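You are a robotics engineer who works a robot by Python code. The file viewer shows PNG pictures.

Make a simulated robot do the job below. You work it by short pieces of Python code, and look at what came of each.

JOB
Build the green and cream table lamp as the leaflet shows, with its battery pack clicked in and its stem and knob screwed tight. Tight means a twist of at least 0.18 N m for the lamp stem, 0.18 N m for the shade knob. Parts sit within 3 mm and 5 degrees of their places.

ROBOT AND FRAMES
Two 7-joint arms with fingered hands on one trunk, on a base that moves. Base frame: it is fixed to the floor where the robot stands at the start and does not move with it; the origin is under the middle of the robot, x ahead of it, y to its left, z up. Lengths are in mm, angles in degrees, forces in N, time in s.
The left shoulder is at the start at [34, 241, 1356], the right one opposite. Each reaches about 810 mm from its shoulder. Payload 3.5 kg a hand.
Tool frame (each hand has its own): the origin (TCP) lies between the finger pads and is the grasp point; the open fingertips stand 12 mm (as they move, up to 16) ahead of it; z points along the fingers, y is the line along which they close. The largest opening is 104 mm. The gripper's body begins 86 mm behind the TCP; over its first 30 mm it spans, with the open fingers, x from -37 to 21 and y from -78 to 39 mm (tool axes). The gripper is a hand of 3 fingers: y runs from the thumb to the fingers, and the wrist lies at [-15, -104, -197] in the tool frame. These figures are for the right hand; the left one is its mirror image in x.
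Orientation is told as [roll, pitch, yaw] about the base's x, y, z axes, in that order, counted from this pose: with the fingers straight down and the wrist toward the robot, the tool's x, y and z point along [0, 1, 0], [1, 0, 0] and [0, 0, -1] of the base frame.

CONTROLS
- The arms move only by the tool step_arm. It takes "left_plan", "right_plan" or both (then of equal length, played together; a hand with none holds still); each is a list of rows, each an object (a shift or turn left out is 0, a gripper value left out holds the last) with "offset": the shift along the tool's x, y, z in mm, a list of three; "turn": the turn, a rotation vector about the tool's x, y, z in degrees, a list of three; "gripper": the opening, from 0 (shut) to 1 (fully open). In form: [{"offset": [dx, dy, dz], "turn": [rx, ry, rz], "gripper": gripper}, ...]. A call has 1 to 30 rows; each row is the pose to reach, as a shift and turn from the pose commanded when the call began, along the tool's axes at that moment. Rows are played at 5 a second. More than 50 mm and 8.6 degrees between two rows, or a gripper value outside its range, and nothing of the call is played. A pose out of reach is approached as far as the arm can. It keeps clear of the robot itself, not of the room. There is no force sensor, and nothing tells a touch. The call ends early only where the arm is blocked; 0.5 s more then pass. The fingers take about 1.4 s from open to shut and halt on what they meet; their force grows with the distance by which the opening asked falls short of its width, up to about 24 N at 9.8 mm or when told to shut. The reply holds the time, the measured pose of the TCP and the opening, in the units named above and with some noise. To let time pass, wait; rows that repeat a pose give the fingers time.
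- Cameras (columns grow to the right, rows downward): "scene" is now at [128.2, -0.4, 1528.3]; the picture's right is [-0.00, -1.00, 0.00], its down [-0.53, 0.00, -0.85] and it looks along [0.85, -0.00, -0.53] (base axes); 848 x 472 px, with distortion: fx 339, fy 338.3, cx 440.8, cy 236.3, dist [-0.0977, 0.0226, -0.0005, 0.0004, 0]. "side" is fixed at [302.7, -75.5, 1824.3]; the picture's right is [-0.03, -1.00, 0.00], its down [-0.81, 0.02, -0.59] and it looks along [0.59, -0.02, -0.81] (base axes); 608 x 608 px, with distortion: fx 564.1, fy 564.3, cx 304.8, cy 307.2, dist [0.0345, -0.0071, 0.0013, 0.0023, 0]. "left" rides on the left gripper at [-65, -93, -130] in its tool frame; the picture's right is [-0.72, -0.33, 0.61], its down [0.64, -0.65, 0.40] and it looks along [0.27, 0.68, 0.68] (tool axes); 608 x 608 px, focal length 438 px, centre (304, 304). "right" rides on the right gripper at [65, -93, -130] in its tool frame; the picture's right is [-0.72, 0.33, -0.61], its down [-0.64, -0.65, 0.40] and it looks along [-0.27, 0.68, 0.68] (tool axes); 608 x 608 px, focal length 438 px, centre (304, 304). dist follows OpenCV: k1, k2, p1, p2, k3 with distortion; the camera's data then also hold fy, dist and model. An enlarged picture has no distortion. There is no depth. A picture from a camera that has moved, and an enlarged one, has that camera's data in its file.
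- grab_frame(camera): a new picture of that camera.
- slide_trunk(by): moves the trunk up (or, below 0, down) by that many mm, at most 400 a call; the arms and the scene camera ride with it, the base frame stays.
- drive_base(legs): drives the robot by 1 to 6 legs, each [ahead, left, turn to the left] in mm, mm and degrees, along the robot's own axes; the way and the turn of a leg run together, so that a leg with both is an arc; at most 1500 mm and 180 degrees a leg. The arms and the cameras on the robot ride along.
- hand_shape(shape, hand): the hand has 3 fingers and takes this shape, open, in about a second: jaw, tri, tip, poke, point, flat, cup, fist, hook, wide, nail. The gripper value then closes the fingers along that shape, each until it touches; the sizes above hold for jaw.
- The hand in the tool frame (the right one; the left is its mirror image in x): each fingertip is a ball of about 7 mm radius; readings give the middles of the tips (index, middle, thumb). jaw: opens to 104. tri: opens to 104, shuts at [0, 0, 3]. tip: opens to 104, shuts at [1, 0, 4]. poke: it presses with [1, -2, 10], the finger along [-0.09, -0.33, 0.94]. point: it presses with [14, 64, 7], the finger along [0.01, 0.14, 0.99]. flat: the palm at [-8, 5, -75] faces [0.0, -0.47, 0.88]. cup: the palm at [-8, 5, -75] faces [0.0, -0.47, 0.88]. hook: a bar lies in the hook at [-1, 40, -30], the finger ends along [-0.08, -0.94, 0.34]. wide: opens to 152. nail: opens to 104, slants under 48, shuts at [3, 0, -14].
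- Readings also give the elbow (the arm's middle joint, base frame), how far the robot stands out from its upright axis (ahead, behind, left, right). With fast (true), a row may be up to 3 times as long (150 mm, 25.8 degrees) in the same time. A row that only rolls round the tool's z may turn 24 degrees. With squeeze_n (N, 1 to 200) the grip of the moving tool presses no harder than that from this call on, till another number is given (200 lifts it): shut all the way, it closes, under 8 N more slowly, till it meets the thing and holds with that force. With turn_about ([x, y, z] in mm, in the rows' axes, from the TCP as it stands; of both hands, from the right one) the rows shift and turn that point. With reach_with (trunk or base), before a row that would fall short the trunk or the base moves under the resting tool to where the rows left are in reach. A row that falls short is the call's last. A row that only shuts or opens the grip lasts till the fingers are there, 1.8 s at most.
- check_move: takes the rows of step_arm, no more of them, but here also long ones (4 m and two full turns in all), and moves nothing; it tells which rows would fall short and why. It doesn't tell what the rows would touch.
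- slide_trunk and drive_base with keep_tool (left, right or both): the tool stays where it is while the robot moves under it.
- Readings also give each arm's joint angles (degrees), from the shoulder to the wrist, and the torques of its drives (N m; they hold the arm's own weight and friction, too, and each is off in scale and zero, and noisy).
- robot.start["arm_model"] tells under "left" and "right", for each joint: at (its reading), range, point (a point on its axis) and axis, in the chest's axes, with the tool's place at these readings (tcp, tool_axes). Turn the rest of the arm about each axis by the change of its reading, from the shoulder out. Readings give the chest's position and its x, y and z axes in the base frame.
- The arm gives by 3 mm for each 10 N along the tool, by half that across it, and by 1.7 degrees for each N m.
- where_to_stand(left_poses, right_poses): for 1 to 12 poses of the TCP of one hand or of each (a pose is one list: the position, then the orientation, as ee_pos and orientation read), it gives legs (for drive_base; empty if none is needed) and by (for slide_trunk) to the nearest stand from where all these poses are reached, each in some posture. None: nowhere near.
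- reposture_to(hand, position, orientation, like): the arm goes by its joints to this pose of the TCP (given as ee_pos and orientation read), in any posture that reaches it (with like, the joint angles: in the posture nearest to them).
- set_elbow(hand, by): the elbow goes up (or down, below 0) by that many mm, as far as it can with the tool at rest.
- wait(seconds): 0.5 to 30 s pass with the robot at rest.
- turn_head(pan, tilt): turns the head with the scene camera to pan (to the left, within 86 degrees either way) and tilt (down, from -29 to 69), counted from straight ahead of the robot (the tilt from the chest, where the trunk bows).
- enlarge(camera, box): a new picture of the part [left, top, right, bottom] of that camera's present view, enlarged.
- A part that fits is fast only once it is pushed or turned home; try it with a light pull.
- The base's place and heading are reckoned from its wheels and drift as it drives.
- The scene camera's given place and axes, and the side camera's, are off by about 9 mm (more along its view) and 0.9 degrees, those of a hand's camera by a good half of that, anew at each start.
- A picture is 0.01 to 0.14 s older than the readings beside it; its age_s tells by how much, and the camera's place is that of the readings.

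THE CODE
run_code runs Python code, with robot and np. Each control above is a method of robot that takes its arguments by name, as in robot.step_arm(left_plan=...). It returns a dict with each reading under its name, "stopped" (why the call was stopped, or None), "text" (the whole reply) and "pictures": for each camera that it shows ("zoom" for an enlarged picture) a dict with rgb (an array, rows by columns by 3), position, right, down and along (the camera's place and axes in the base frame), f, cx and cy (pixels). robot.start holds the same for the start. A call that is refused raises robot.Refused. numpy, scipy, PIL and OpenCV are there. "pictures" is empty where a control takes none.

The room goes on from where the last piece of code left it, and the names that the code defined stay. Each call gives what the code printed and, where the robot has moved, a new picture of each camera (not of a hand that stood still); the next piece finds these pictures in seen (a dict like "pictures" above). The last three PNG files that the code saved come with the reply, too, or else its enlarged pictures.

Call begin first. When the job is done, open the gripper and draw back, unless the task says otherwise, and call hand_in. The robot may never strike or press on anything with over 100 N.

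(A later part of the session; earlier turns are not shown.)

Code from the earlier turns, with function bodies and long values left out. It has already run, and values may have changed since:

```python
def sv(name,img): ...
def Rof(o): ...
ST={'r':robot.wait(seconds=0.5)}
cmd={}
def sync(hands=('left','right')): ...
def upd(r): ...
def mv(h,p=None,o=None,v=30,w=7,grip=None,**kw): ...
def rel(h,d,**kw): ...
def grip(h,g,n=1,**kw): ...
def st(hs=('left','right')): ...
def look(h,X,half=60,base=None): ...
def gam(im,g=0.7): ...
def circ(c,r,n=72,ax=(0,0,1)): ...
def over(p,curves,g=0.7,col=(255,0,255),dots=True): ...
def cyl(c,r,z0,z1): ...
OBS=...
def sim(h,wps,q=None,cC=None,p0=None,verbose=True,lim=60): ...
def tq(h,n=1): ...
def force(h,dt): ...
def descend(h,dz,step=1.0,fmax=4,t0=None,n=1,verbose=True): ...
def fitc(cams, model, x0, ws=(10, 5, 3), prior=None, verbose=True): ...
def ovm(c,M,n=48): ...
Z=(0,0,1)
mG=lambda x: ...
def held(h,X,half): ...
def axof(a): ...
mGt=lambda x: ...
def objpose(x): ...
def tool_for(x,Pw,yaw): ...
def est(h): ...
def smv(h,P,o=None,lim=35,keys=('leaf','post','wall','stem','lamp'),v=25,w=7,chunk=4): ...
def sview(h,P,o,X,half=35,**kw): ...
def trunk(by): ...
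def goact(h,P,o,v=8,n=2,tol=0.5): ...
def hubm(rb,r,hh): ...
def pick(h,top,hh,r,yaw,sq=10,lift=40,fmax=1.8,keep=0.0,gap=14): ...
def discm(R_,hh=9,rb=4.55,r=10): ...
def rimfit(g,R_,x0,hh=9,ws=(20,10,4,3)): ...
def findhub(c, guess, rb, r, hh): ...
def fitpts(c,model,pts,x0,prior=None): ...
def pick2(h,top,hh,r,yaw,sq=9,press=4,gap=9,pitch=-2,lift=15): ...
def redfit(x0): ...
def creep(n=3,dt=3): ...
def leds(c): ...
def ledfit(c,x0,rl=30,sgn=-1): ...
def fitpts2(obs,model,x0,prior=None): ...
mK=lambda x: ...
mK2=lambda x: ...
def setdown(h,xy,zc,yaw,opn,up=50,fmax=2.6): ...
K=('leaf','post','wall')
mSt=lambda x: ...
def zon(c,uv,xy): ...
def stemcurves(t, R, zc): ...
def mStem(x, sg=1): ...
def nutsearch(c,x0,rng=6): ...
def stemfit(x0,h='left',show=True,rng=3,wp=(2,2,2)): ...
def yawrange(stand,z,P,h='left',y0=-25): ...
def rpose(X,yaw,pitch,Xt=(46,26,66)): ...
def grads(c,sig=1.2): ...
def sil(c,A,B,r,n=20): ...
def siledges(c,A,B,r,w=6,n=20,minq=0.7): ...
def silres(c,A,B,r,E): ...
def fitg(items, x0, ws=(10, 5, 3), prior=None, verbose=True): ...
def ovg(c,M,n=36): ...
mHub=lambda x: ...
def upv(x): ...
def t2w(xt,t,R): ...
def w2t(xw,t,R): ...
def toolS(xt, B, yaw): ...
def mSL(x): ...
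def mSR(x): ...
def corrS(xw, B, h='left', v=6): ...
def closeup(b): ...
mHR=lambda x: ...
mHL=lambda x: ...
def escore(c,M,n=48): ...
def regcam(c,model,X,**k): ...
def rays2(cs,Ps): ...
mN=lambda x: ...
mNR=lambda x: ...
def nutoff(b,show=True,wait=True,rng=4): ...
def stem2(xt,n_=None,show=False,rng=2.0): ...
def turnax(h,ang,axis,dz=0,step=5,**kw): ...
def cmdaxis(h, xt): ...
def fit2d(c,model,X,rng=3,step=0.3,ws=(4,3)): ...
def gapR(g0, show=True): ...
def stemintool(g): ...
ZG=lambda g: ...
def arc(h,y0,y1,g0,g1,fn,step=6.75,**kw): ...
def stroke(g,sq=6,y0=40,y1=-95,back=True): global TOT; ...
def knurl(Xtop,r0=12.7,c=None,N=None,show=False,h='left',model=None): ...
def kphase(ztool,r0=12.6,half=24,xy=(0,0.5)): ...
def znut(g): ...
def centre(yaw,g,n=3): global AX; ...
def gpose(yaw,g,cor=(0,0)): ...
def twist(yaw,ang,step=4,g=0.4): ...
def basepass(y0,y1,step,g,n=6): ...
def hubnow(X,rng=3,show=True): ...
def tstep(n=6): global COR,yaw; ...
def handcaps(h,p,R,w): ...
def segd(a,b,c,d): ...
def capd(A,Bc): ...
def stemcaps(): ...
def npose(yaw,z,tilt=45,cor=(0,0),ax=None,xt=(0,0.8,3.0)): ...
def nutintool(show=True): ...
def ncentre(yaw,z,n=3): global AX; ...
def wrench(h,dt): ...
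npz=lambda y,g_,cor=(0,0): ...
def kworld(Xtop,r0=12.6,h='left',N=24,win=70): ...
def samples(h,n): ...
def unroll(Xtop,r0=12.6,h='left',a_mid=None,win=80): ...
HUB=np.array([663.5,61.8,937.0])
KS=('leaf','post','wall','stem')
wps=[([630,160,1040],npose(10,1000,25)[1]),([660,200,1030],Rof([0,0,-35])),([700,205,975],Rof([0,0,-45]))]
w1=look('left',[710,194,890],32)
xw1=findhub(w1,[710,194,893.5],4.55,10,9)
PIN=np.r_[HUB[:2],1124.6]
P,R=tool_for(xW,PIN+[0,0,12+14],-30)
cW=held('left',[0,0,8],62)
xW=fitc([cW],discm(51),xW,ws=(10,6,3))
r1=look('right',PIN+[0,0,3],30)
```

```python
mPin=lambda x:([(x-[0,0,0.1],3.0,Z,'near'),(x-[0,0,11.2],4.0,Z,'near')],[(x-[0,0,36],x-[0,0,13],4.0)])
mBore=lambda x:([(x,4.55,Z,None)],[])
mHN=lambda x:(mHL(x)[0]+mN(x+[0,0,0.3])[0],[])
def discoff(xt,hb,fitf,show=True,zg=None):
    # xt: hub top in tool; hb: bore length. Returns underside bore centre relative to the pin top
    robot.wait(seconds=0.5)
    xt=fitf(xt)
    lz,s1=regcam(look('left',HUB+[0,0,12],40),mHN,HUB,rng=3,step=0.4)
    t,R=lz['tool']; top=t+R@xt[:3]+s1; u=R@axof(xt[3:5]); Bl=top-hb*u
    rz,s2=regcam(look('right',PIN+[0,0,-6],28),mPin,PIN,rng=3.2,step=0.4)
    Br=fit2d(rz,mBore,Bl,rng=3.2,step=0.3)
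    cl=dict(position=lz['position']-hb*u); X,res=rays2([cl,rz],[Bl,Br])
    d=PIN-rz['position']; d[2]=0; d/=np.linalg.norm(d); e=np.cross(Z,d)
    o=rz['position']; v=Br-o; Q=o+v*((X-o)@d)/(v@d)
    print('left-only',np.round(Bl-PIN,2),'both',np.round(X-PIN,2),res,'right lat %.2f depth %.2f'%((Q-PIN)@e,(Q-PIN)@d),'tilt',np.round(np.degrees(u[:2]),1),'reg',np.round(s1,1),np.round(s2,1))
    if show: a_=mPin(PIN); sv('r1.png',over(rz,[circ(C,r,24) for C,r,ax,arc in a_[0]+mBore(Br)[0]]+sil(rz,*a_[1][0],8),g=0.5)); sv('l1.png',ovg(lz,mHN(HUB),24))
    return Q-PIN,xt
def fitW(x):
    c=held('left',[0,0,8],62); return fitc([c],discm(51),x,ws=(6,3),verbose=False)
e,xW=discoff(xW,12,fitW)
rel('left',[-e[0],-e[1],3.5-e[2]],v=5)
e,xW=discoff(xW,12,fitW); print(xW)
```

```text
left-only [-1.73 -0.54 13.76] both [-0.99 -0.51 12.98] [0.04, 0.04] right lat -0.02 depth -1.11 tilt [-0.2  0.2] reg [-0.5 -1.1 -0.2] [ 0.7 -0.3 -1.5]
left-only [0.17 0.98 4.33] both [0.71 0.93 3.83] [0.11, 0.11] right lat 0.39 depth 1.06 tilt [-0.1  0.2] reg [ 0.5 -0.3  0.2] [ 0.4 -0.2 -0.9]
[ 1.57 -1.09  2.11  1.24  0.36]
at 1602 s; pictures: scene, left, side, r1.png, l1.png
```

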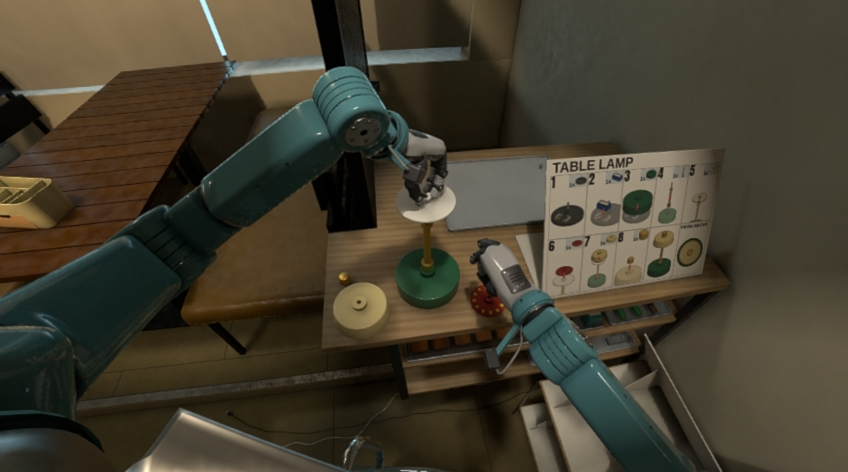

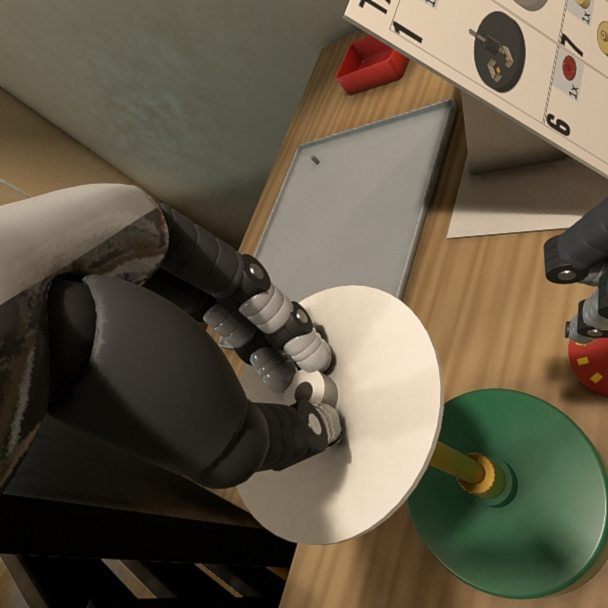

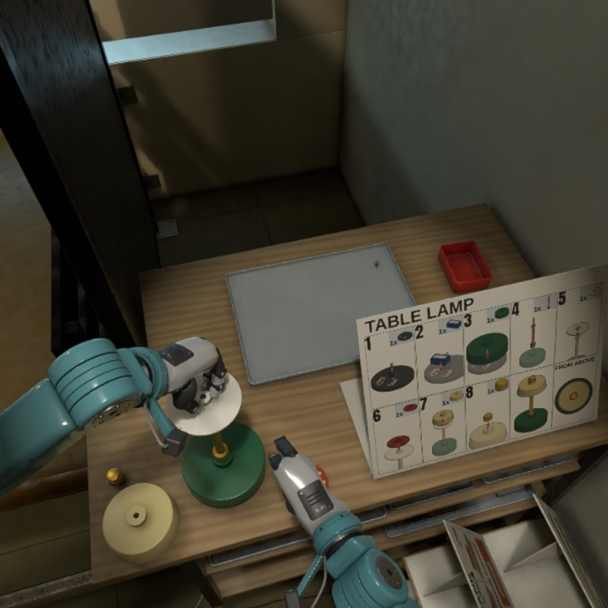

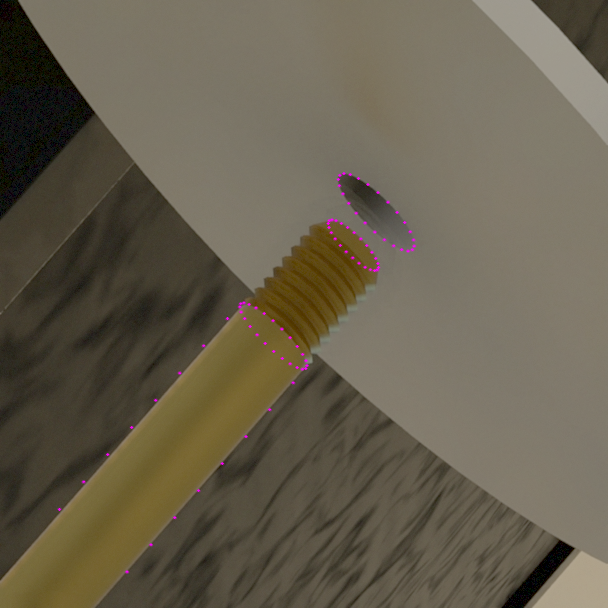

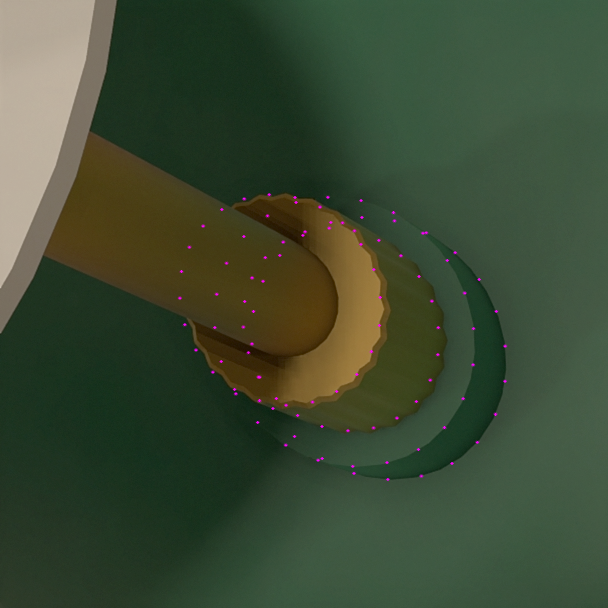

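```python
mPin=lambda x:([(x-[0,0,0.1],3.0,Z,'near'),(x-[0,0,11.2],3.9,Z,'near')],[(x-[0,0,36],x-[0,0,13],3.9)])
for i in range(3):
    if np.abs(e[:2]).max()<0.3: break
    rel('left',[-0.6*e[0],-0.6*e[1],0]); e,xW=discoff(xW,12,fitW)
x0=xW.copy(); T0=tq('left',3)
for i in range(8):
    d=-0.5*e[:2]*(np.abs(e[:2])>0.25) if e[2]>0.8 else np.zeros(2)
    rel('left',[d[0],d[1],-1.0]); e,xW=discoff(xW,12,fitW); F=force('left',tq('left',2)-T0); print('    ',np.round(xW-x0,2),np.round(F,1))
    if np.abs(xW-x0).max()>0.6 or -F[2]>2: break
```

```text
left-only [-1.12 -0.33  3.87] both [-0.12 -0.25  2.78] [0.0, 0.0] right lat -0.16 depth -0.22 tilt [-0.1  0.2] reg [ 0.6 -0.6  0.2] [ 0.3 -0.1 -0.9]
left-only [-0.9  -0.27  3.64] both [-0.12 -0.2   2.8 ] [0.01, 0.01] right lat -0.11 depth -0.20 tilt [-0.1  0.2] reg [ 0.6 -0.9  0.2] [ 0.3 -0.1 -0.9]
     [ 0.03  0.04  0.06 -0.07  0.01] [-0.1  0.1 -0.3]
left-only [-1.11 -0.34  1.93] both [ 0.94  0.03 -0.42] [0.23, 0.23] right lat -0.19 depth 0.84 tilt [0.  0.3] reg [-0.1 -1.3 -0.1] [ 0.8  0.2 -2.7]
     [-0.03 -0.04 -0.04  0.11 -0.14] [ 0.5 -0.3 -0.9]
left-only [-1.07 -0.43  1.08] both [-0.13 -0.35  0.07] [0.01, 0.01] right lat -0.24 depth -0.28 tilt [-0.   0.3] reg [-0.2 -1.  -0.1] [ 0.4 -0.1 -0.9]
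     [ 0.   -0.01  0.    0.03 -0.13] [ 0.5 -0.  -0.8]
left-only [-1.04 -0.31 -0.28] both [-0.4  -0.33 -0.91] [0.09, 0.09] right lat -0.19 depth -0.51 tilt [0.  0.3] reg [-0.5 -0.4 -0.2] [ 0.3 -0.1 -0.7]
     [-0.01 -0.03 -0.03  0.08 -0.2 ] [ 0.3 -0.1 -0.6]
left-only [-0.89 -0.45 -0.46] both [-0.42 -0.44 -0.94] [0.03, 0.03] right lat -0.22 depth -0.58 tilt [0.  0.3] reg [-0.2 -0.5 -0.1] [ 0.3 -0.1 -0.8]
     [-0.02 -0.03 -0.02  0.07 -0.16] [-0.   0.  -0.1]
left-only [-0.98 -0.3  -2.12] both [-1.59 -0.67 -1.23] [0.35, 0.35] right lat -0.17 depth -1.72 tilt [-0.1  0.3] reg [-0.1 -0.7 -0. ] [-0.3 -0.4  1.4]
     [ 0.01  0.    0.02  0.01 -0.11] [ 0.2  0.1 -0.3]
left-only [-0.81 -0.35 -3.27] both [-2.17 -0.86 -1.51] [0.43, 0.43] right lat -0.15 depth -2.32 tilt [0.  0.3] reg [ 0.8 -1.2  0.3] [-0.5 -0.5  2.4]
     [ 0.01 -0.    0.04  0.02 -0.1 ] [-0.1  0.  -0.5]
left-only [-0.94 -0.4  -3.96] both [-2.67 -1.04 -1.74] [0.54, 0.54] right lat -0.18 depth -2.84 tilt [-0.1  0.2] reg [ 0.2 -1.1  0.1] [-0.8 -0.7  3.3]
     [ 0.01  0.02  0.02 -0.01 -0.04] [-0.1  0.2 -0.1]
at 1616 s; pictures: scene, left, side, r1.png, l1.png
```

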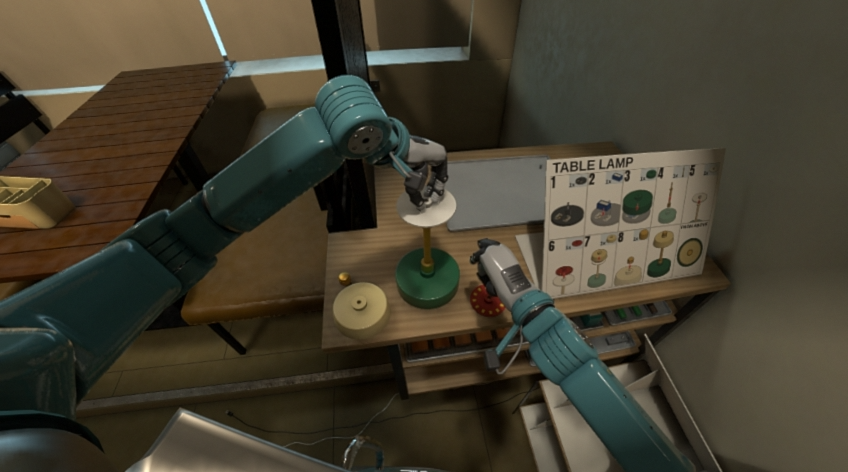

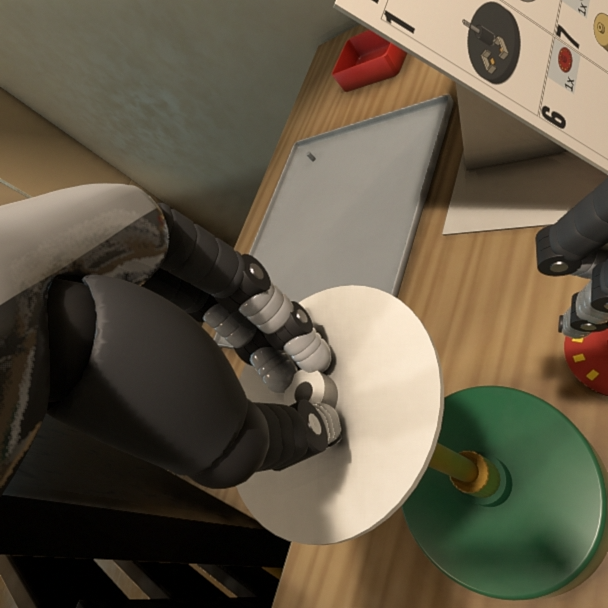

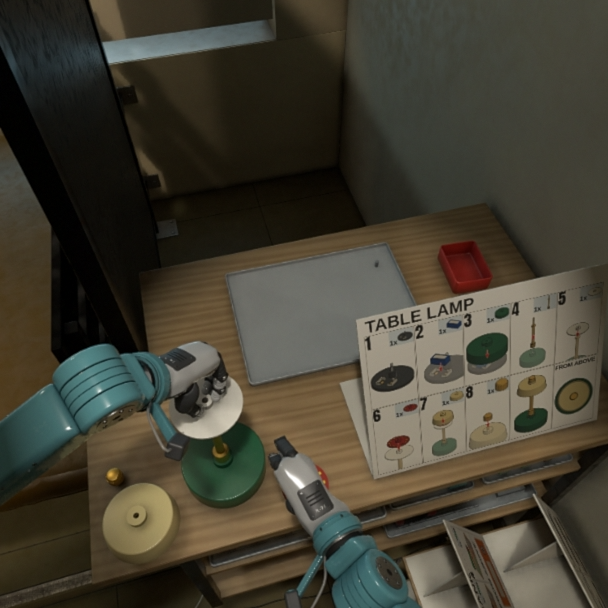

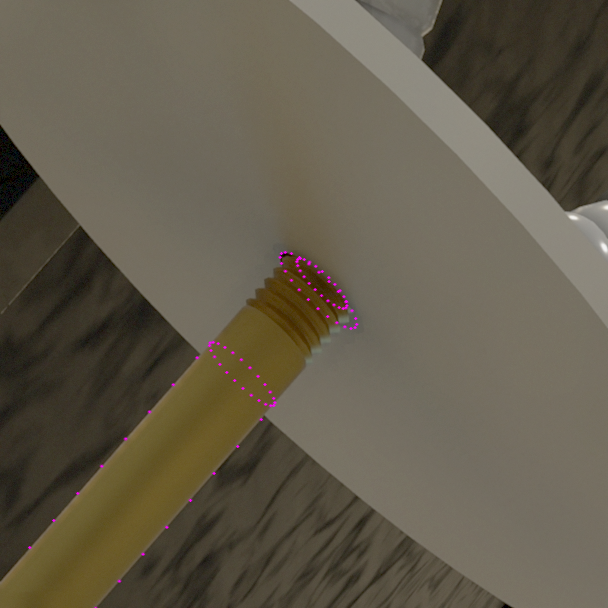

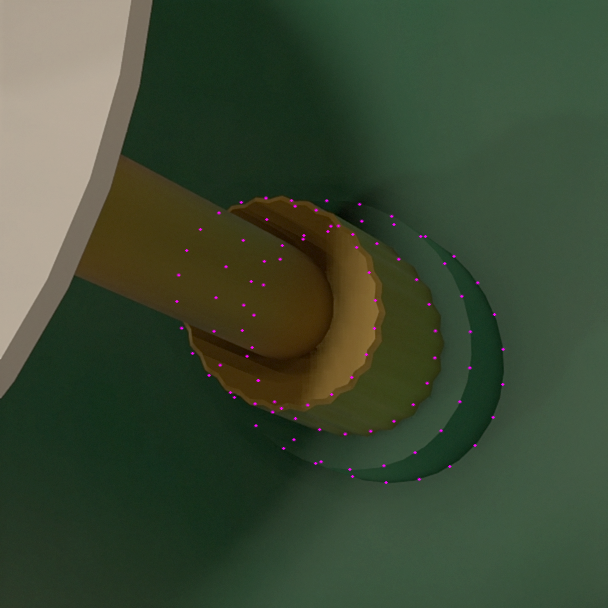

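```python
def slide(xt,fitf,dist,step=4):
    x0=xt.copy(); done=0
    while done<dist-1e-6:
        s_=min(step,dist-done); rel('left',[0,0,-s_],v=2); done+=s_; xt=fitf(xt); print(done,np.round(xt-x0,2),np.round(est('left')[0],1))
        if np.abs(xt-x0)[:3].max()>1.0 or np.abs(xt-x0)[3:].max()>2.5: print('moved in grip'); break
    return xt,done
xW,dn=slide(xW,fitW,40)
if dn>=40:
    t0,F=descend('left',8,step=1,fmax=2.5,n=3); xW=fitW(xW); print(xW)
sv('r1.png',gam(look('right',PIN+[0,0,-45],45)['rgb'],0.5))
```

```text
4 [-0.12 -0.   -0.   -0.12 -0.95] [ 662.4   61.3 1131.3]
8 [ 0.    0.    0.03  0.   -0.12] [ 661.7   60.8 1127.1]
12 [-0.02  0.03  0.03 -0.05 -0.08] [ 662.8   60.8 1122.6]
16 [-0.03 -0.04 -0.07  0.05 -0.14] [ 661.9   60.7 1119.6]
20 [-0.01 -0.01 -0.02  0.09 -0.18] [ 662.3   59.9 1115.7]
24 [ 0.07 -0.06 -0.06 -0.02  0.45] [ 662.3   59.4 1111.5]
28 [ 0.02 -0.   -0.   -0.1  -0.06] [ 662.5   60.7 1107.5]
32 [ 0.06 -0.02  0.04 -0.2  -0.06] [ 662.8   60.3 1103.5]
36 [ 0.21 -0.11  0.02 -0.13  0.71] [ 662.    59.6 1099.3]
40 [ 0.17 -0.07  0.1  -0.22 -0.32] [ 661.8   59.7 1095.3]
1 cmd z 1094.2 at [ 662.09   60.62 1094.55] F [-0.41  0.01  0.38]
2 cmd z 1093.2 at [ 662.63   60.33 1092.69] F [-0.28 -0.14  0.39]
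3 cmd z 1092.2 at [ 662.18   59.08 1091.5 ] F [-0.9   0.18  0.81]
4 cmd z 1091.2 at [ 662.24   59.11 1091.37] F [-0.62  0.34 -0.1 ]
5 cmd z 1090.2 at [ 662.19   60.22 1091.59] F [-0.67  0.8  -1.84]
6 cmd z 1089.2 at [ 662.39   60.31 1090.87] F [ 0.22  0.04 -3.94]
[ 1.63 -1.    1.53  0.97  0.49]
at 1633 s; pictures: scene, left, side, r1.png
```

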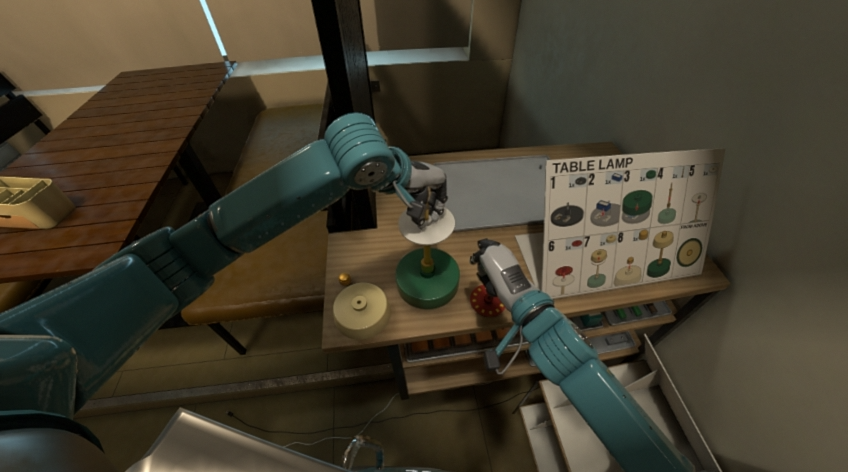

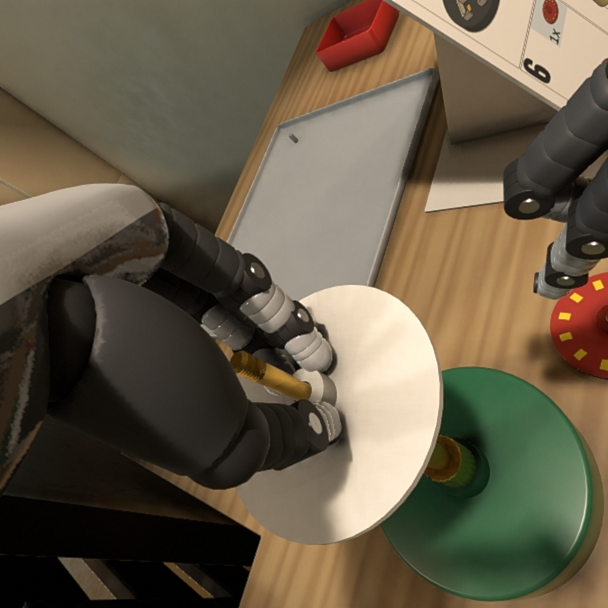

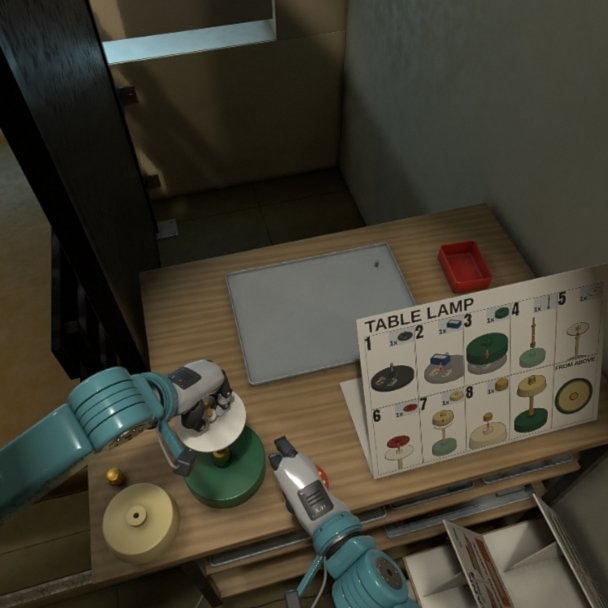

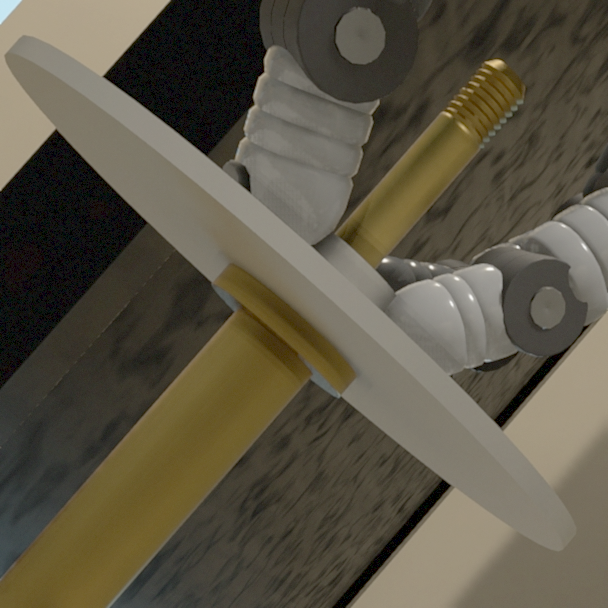

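```python
rel('left',[0,0,1.3]); grip('left',0.3); rel('left',[0,0,12],v=4); rel('left',[0,0,65],v=15)
sv('r1.png',gam(look('right',PIN+[0,0,-40],55)['rgb'],0.5))
OBS['stem']=np.vstack([cyl(HUB,13,940,1125),cyl(HUB,52,1076,1080)])
RVIEW=(cmd['right'][0].copy(),cmd['right'][1].copy())
sim('right',[([520,-200,1100],[0,-35,10]),([470,-290,1150],[0,-30,0])],lim=100)
print(smv('right',[520,-200,1100],[0,-35,10],keys=KS)); print(smv('right',[480,-300,1150],[0,-30,0],keys=KS)); st(('right',))
sim('left',[([600,-50,1165],[0,0,-15]),([615,-70,975],[0,0,-10]),([628,-75,894],[0,-1,-10])],lim=100)
```

```text
[520, -200, 1100] q [2, 41, -34, 137, -10, -49, 45] elb [121.0, -428.0, 1138.0] e 0.0 {'stem': (72, 'fing')}
[470, -290, 1150] q [-11, 62, -11, 144, 7, -47, 55] elb [77.0, -499.0, 1226.0] e 32.0 {}
{}
!! ['right hand out of reach, approached as far as the arm can: row 3 (row 3: joint 4 at its end (1 is at the shoulder); short by 19.0 mm and 2.0 degrees)'] 43.23077607445875
Traceback (most recent call last):
  File "code184", line 6, in <module>
    print(smv('right',[520,-200,1100],[0,-35,10],keys=KS)); print(smv('right',[480,-300,1150],[0,-30,0],keys=KS)); st(('right',))
                                                                  ~~~^^^^^^^^^^^^^^^^^^^^^^^^^^^^^^^^^^^^^^^^^^^
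  File "code69", line 11, in smv
    if ST['fail']: raise RuntimeError("move fell short")
                   ^^^^^^^^^^^^^^^^^^^^^^^^^^^^^^^^^^^^^
RuntimeError: move fell short
at 1641 s; pictures: scene, right, left, side, r1.png
```

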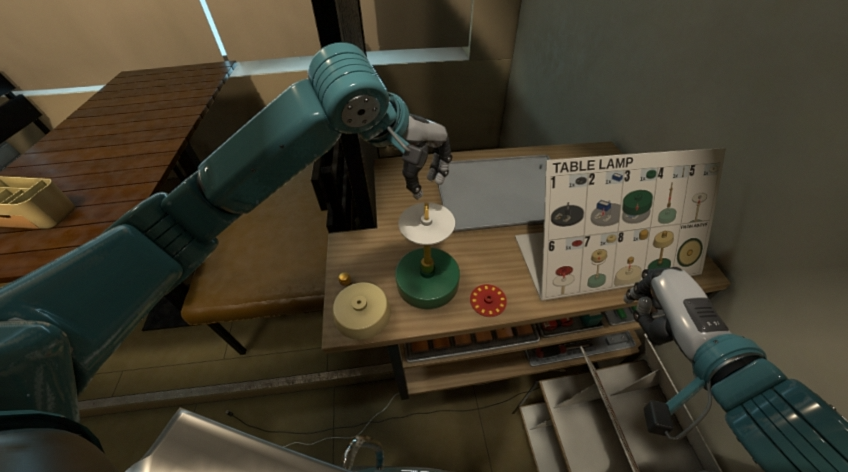

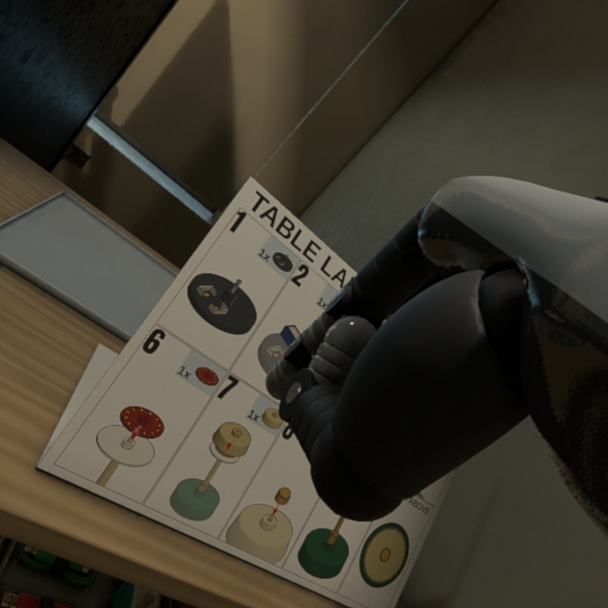

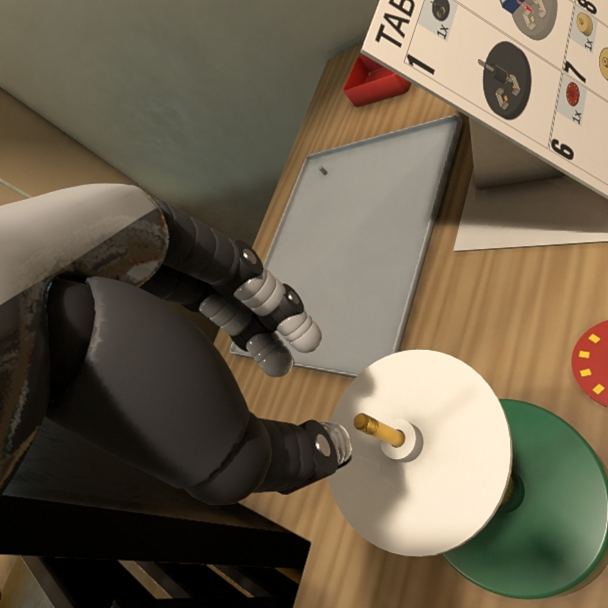

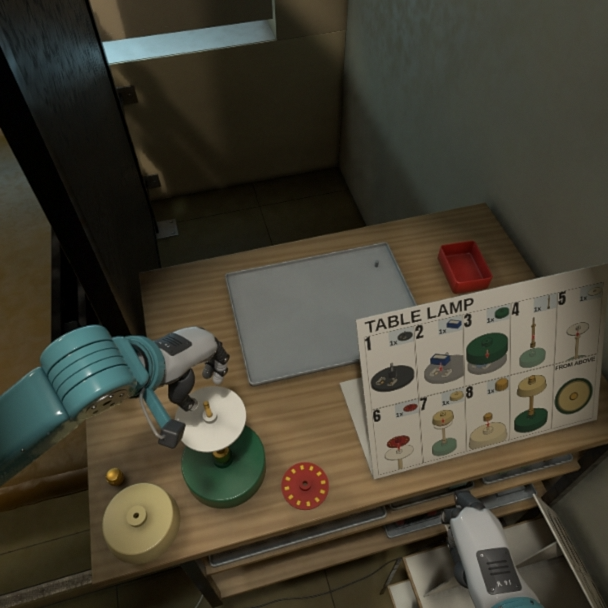

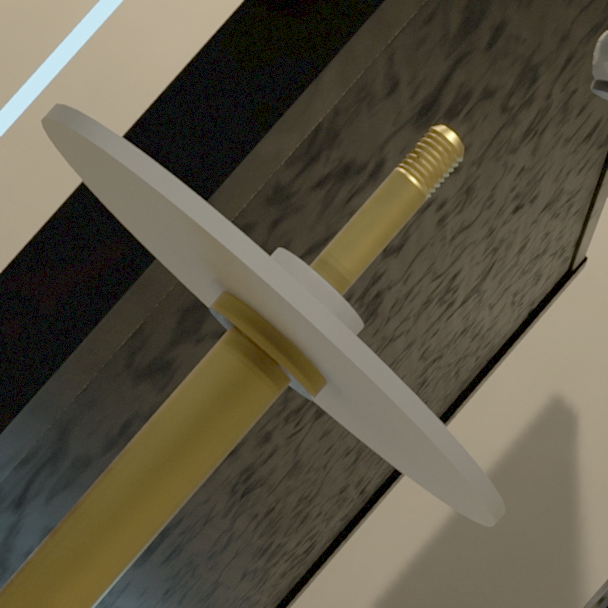

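```python
st(('right',))
sim('left',[([590,-50,1165],[0,0,-15]),([610,-72,975],[0,0,-10]),([628,-75,894],[0,-1,-10])],lim=100)
print(smv('left',[590,-50,1165],[0,0,-15],keys=KS)); grip('left',0.5); print(smv('left',[610,-72,975],[0,0,-10],keys=KS,lim=30)); robot.wait(seconds=0.5)
w1=look('left',[628,-75,890],32); xr1=findhub(w1,[628,-75,893.3],4.55,10,9); sv('l1.png',ovm(w1,mG(np.r_[xr1,4.55,10,9]),24)); st(('left',))
```

```text
right [ 502.5 -244.3 1120.4] [  0.6 -32.8   5. ] open 0.3 q [ -0.6  49.2 -27.1 143.8  -4.7 -54.4  49.6] elb [ 103.9 -460.4 1163.9] err [0. 0. 0.]
base [137.9, 4.4, -10.0] chest [148.0, 0.5, 1375.5] out [569.0, 240.0, 466.0, 533.0] t 1641.4
[590, -50, 1165] q [58, 13, -56, 112, 26, -108, 59] elb [470.0, 233.0, 1222.0] e 0.0 {'stem': (86, 'fing')}
[610, -72, 975] q [44, 10, -68, 89, 9, -81, 66] elb [422.0, 226.0, 1159.0] e 0.0 {'leaf': (86, 'fing'), 'stem': (51, 'palm')}
[628, -75, 894] q [41, 6, -70, 71, 4, -65, 69] elb [407.0, 206.0, 1147.0] e 0.0 {'leaf': (72, 'fing'), 'table': (52, 'fing'), 'lamp': (52, 'palm'), 'stem': (51, 'wr')}
{}
{'stem': (54, 'palm')}
fit [629.26, -73.85, 893.63] n [[86, 80, 39]] med 0.5
left [608.2 -72.6 975.5] [ -0.1  -0.2 -10.2] open 50.0 q [ 43.8  10.4 -67.3  89.5   8.5 -81.4  66. ] elb [ 422.5  225.6 1156. ] err [-1.8 -0.6  0.5]
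base [137.9, 4.4, -10.0] chest [148.2, 0.2, 1374.4] out [544.0, 240.0, 336.0, 533.0] t 1647.2
at 1648 s; pictures: scene, left, side, l1.png
```

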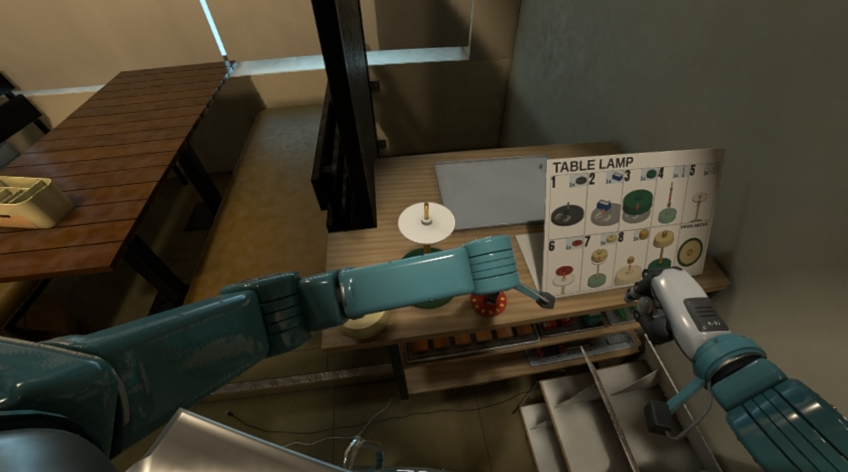

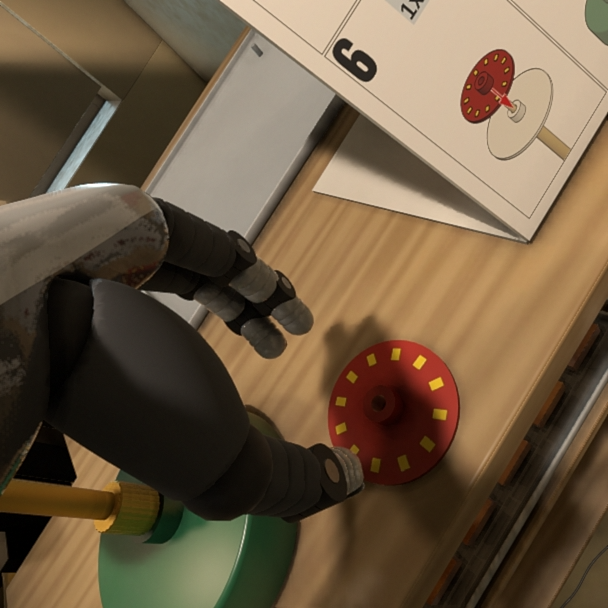

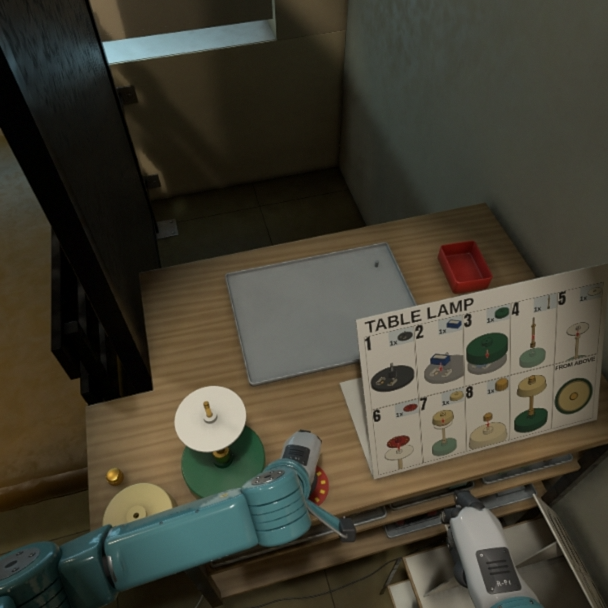

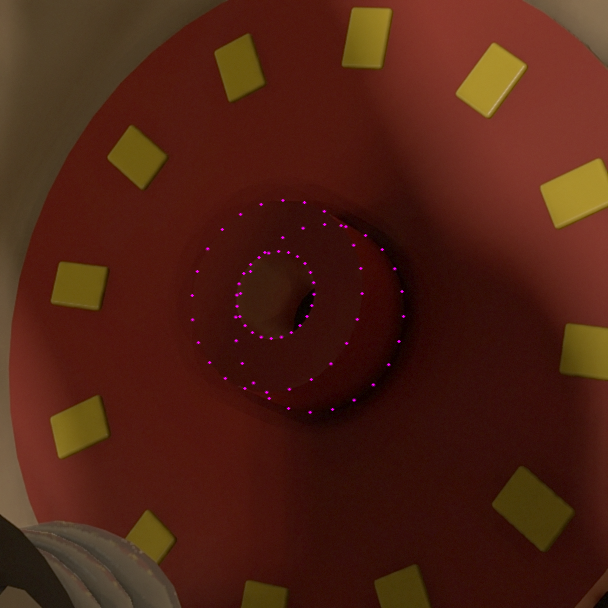

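```python
pick2('left',xr1,9,10,-10,sq=4,press=3,pitch=-1,gap=8)
def fitR(x,show=False):
    c=held('left',[0,0,8],52)
    import io,contextlib
    with contextlib.redirect_stdout(io.StringIO()): y=ledfit(c,x,rl=30.7)
    y2=fitc([c],discm(40),y,ws=(5,3),verbose=False)
    if show: print('led',np.round(y,2),'edge',np.round(y2,2)); sv('c.png',ovm(c,discm(40)(y2),36))
    return y2
xR=fitR(np.array([0.5,-0.5,1.8,1,0]),True); robot.wait(seconds=2); xR=fitR(xR,True)
```

```text
touch [630.45 -73.67 893.63] [630.07 -73.8  896.05] [ 0.17 -0.35 -4.51]
8.0 [[-8.7, 11.7, 5.2], [8.8, 12.1, 3.5], [0.3, -14.9, 2.4]] [-0.48  0.05 -5.4 ]
10.4 [[-9.3, 10.9, 3.8], [8.8, 12.1, 3.5], [0.9, -14.6, 3.1]]
led [23.45 -9.72 -9.34  3.34  8.95] edge [23.45 -9.35 -9.25  3.36  8.67]
led [23.23 -7.9  -9.96  3.33  9.06] edge [ 22.94  -7.84 -10.14   3.84   9.12]
at 1667 s; pictures: scene, left, side, c.png
```

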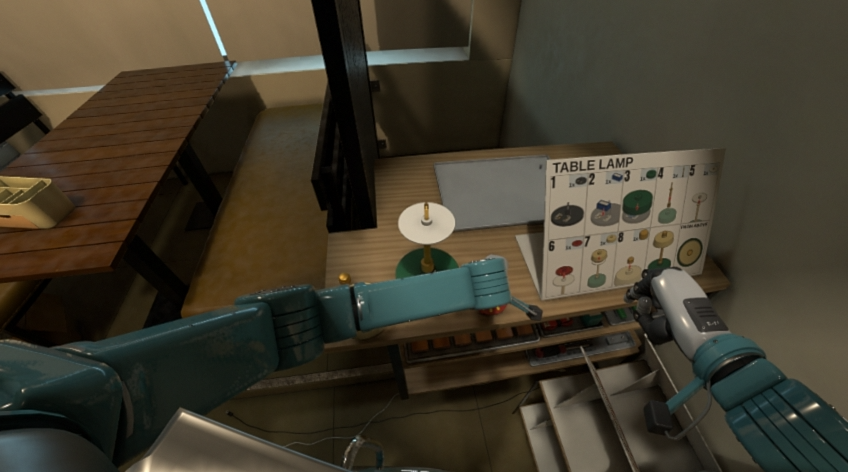

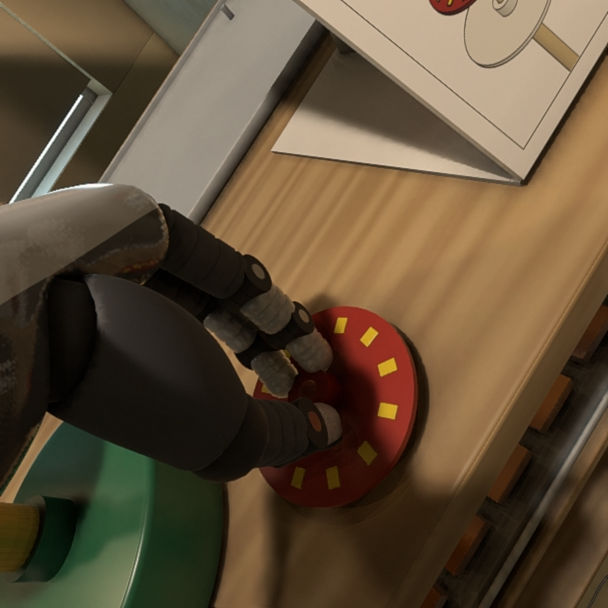

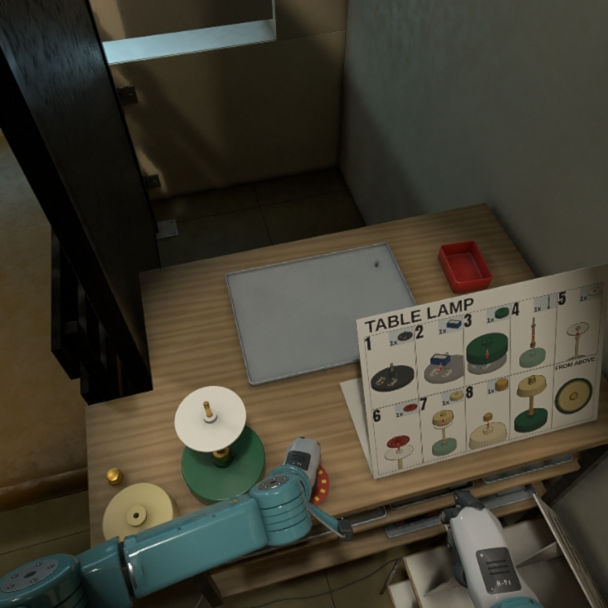

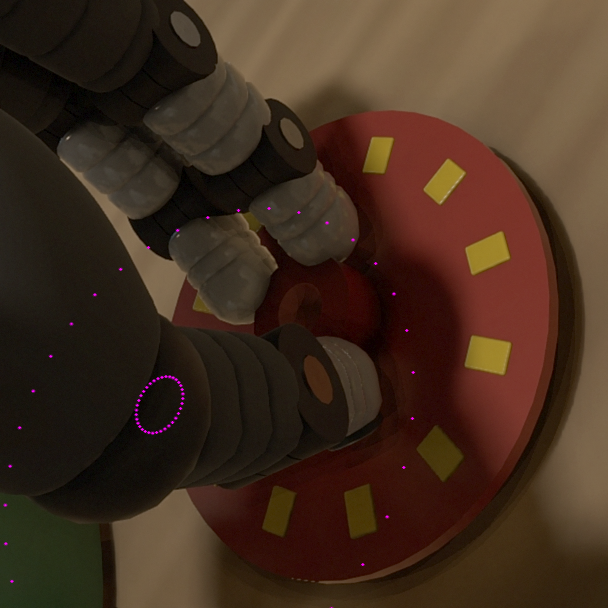

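```python
c=held('left',[0,0,8],52)
x1=fitpts(c,lambda x:discm(40)(x)[:1],[[(390,110),(480,142),(535,220),(551,310),(535,420),(470,518),(330,579),(200,510),(178,315),(312,131)]],[0,0,2,1,0],prior=lambda y:np.array([0.]))
def fitR(x,show=False):
    c=held('left',[0,0,8],52); y=fitc([c],discm(40),x,ws=(5,3),verbose=False)
    if show: print(np.round(y,2)); sv('c.png',over(c,[circ(C,r,36,ax) for C,r,ax,arc in discm(40)(y)+hubm(4.55,10,9)(y)],g=0.45))
    return y
xR=fitR(x1,True); robot.wait(seconds=3); xR=fitR(xR,True); print(ST['r']['left_opening'])
```

```text
pts fit [0.4, -1.15, 4.3, -1.02, -0.63] 2.9
[ 0.09 -1.24  2.7   0.59 -0.4 ]
[ 0.12 -1.19  2.77  0.54 -0.23]
10.4
at 1670 s; pictures: scene, side, c.png
```

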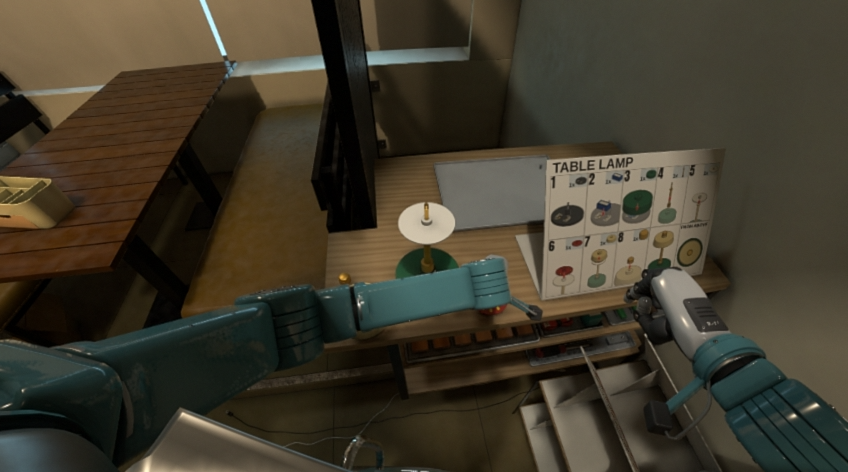

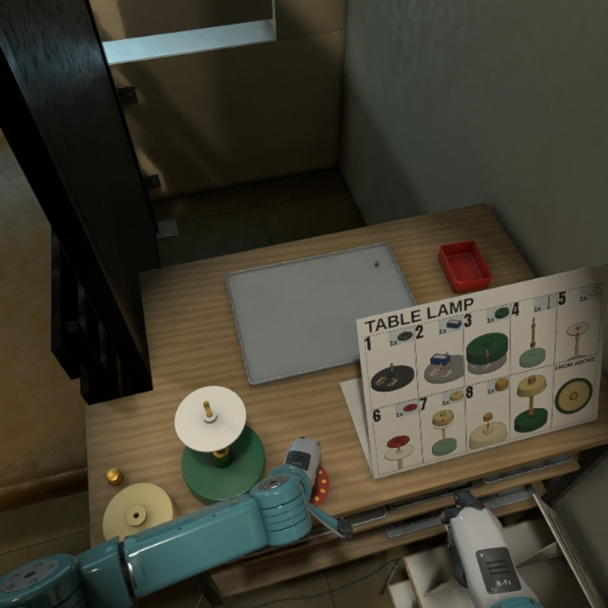

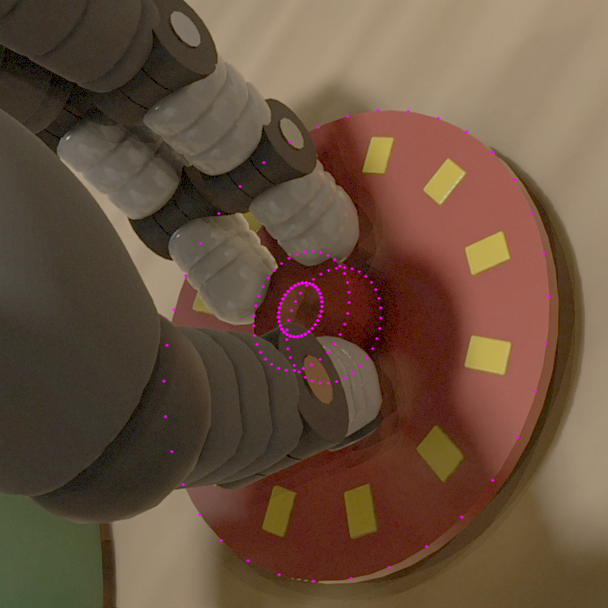

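```python
print(smv('left',[622,-72,960],[0,-1,-10],keys=K,v=12)); print(smv('left',[620,-65,1165],[0,-1,-15],keys=KS,v=20,lim=30)); xR=fitR(xR); print(xR)
P,R=tool_for(xR,PIN+[0,0,12+12],-30); print(smv('left',[P[0],P[1],1165],R,keys=K,v=15)); mv('left',P,R,v=8)
print(smv('right',[560,-130,1060],[0,-42,20],keys=KS)); print(smv('right',RVIEW[0],RVIEW[1],keys=KS,v=15,lim=10))
e,xR=discoff(xR,12,fitR); print(xR)
rel('left',[-0.8*e[0],-0.8*e[1],3.5-e[2]],v=5)
e,xR=discoff(xR,12,fitR); print(xR)
```

```text
{'stem': (48, 'palm')}
{}
[ 0.33 -1.01  2.87  0.3  -0.55]
{}
{}
{'stem': (50, 'fing')}
left-only [-1.91 -0.7  12.37] both [-0.65 -0.54 10.97] [0.03, 0.03] right lat -0.13 depth -0.83 tilt [-0.3  0.2] reg [-0.5 -1.  -0.2] [ 0.4 -0.4 -0.6]
[ 0.32 -1.02  2.88  0.22 -0.6 ]
left-only [-0.5  -0.08  3.53] both [-0.08 -0.11  3.13] [0.08, 0.08] right lat -0.14 depth -0.12 tilt [-0.3  0.1] reg [-0.1 -0.6 -0.1] [ 0.6 -0.7 -0.7]
[ 0.32 -1.01  2.89  0.27 -0.59]
at 1686 s; pictures: scene, right, left, side, r1.png, l1.png
```

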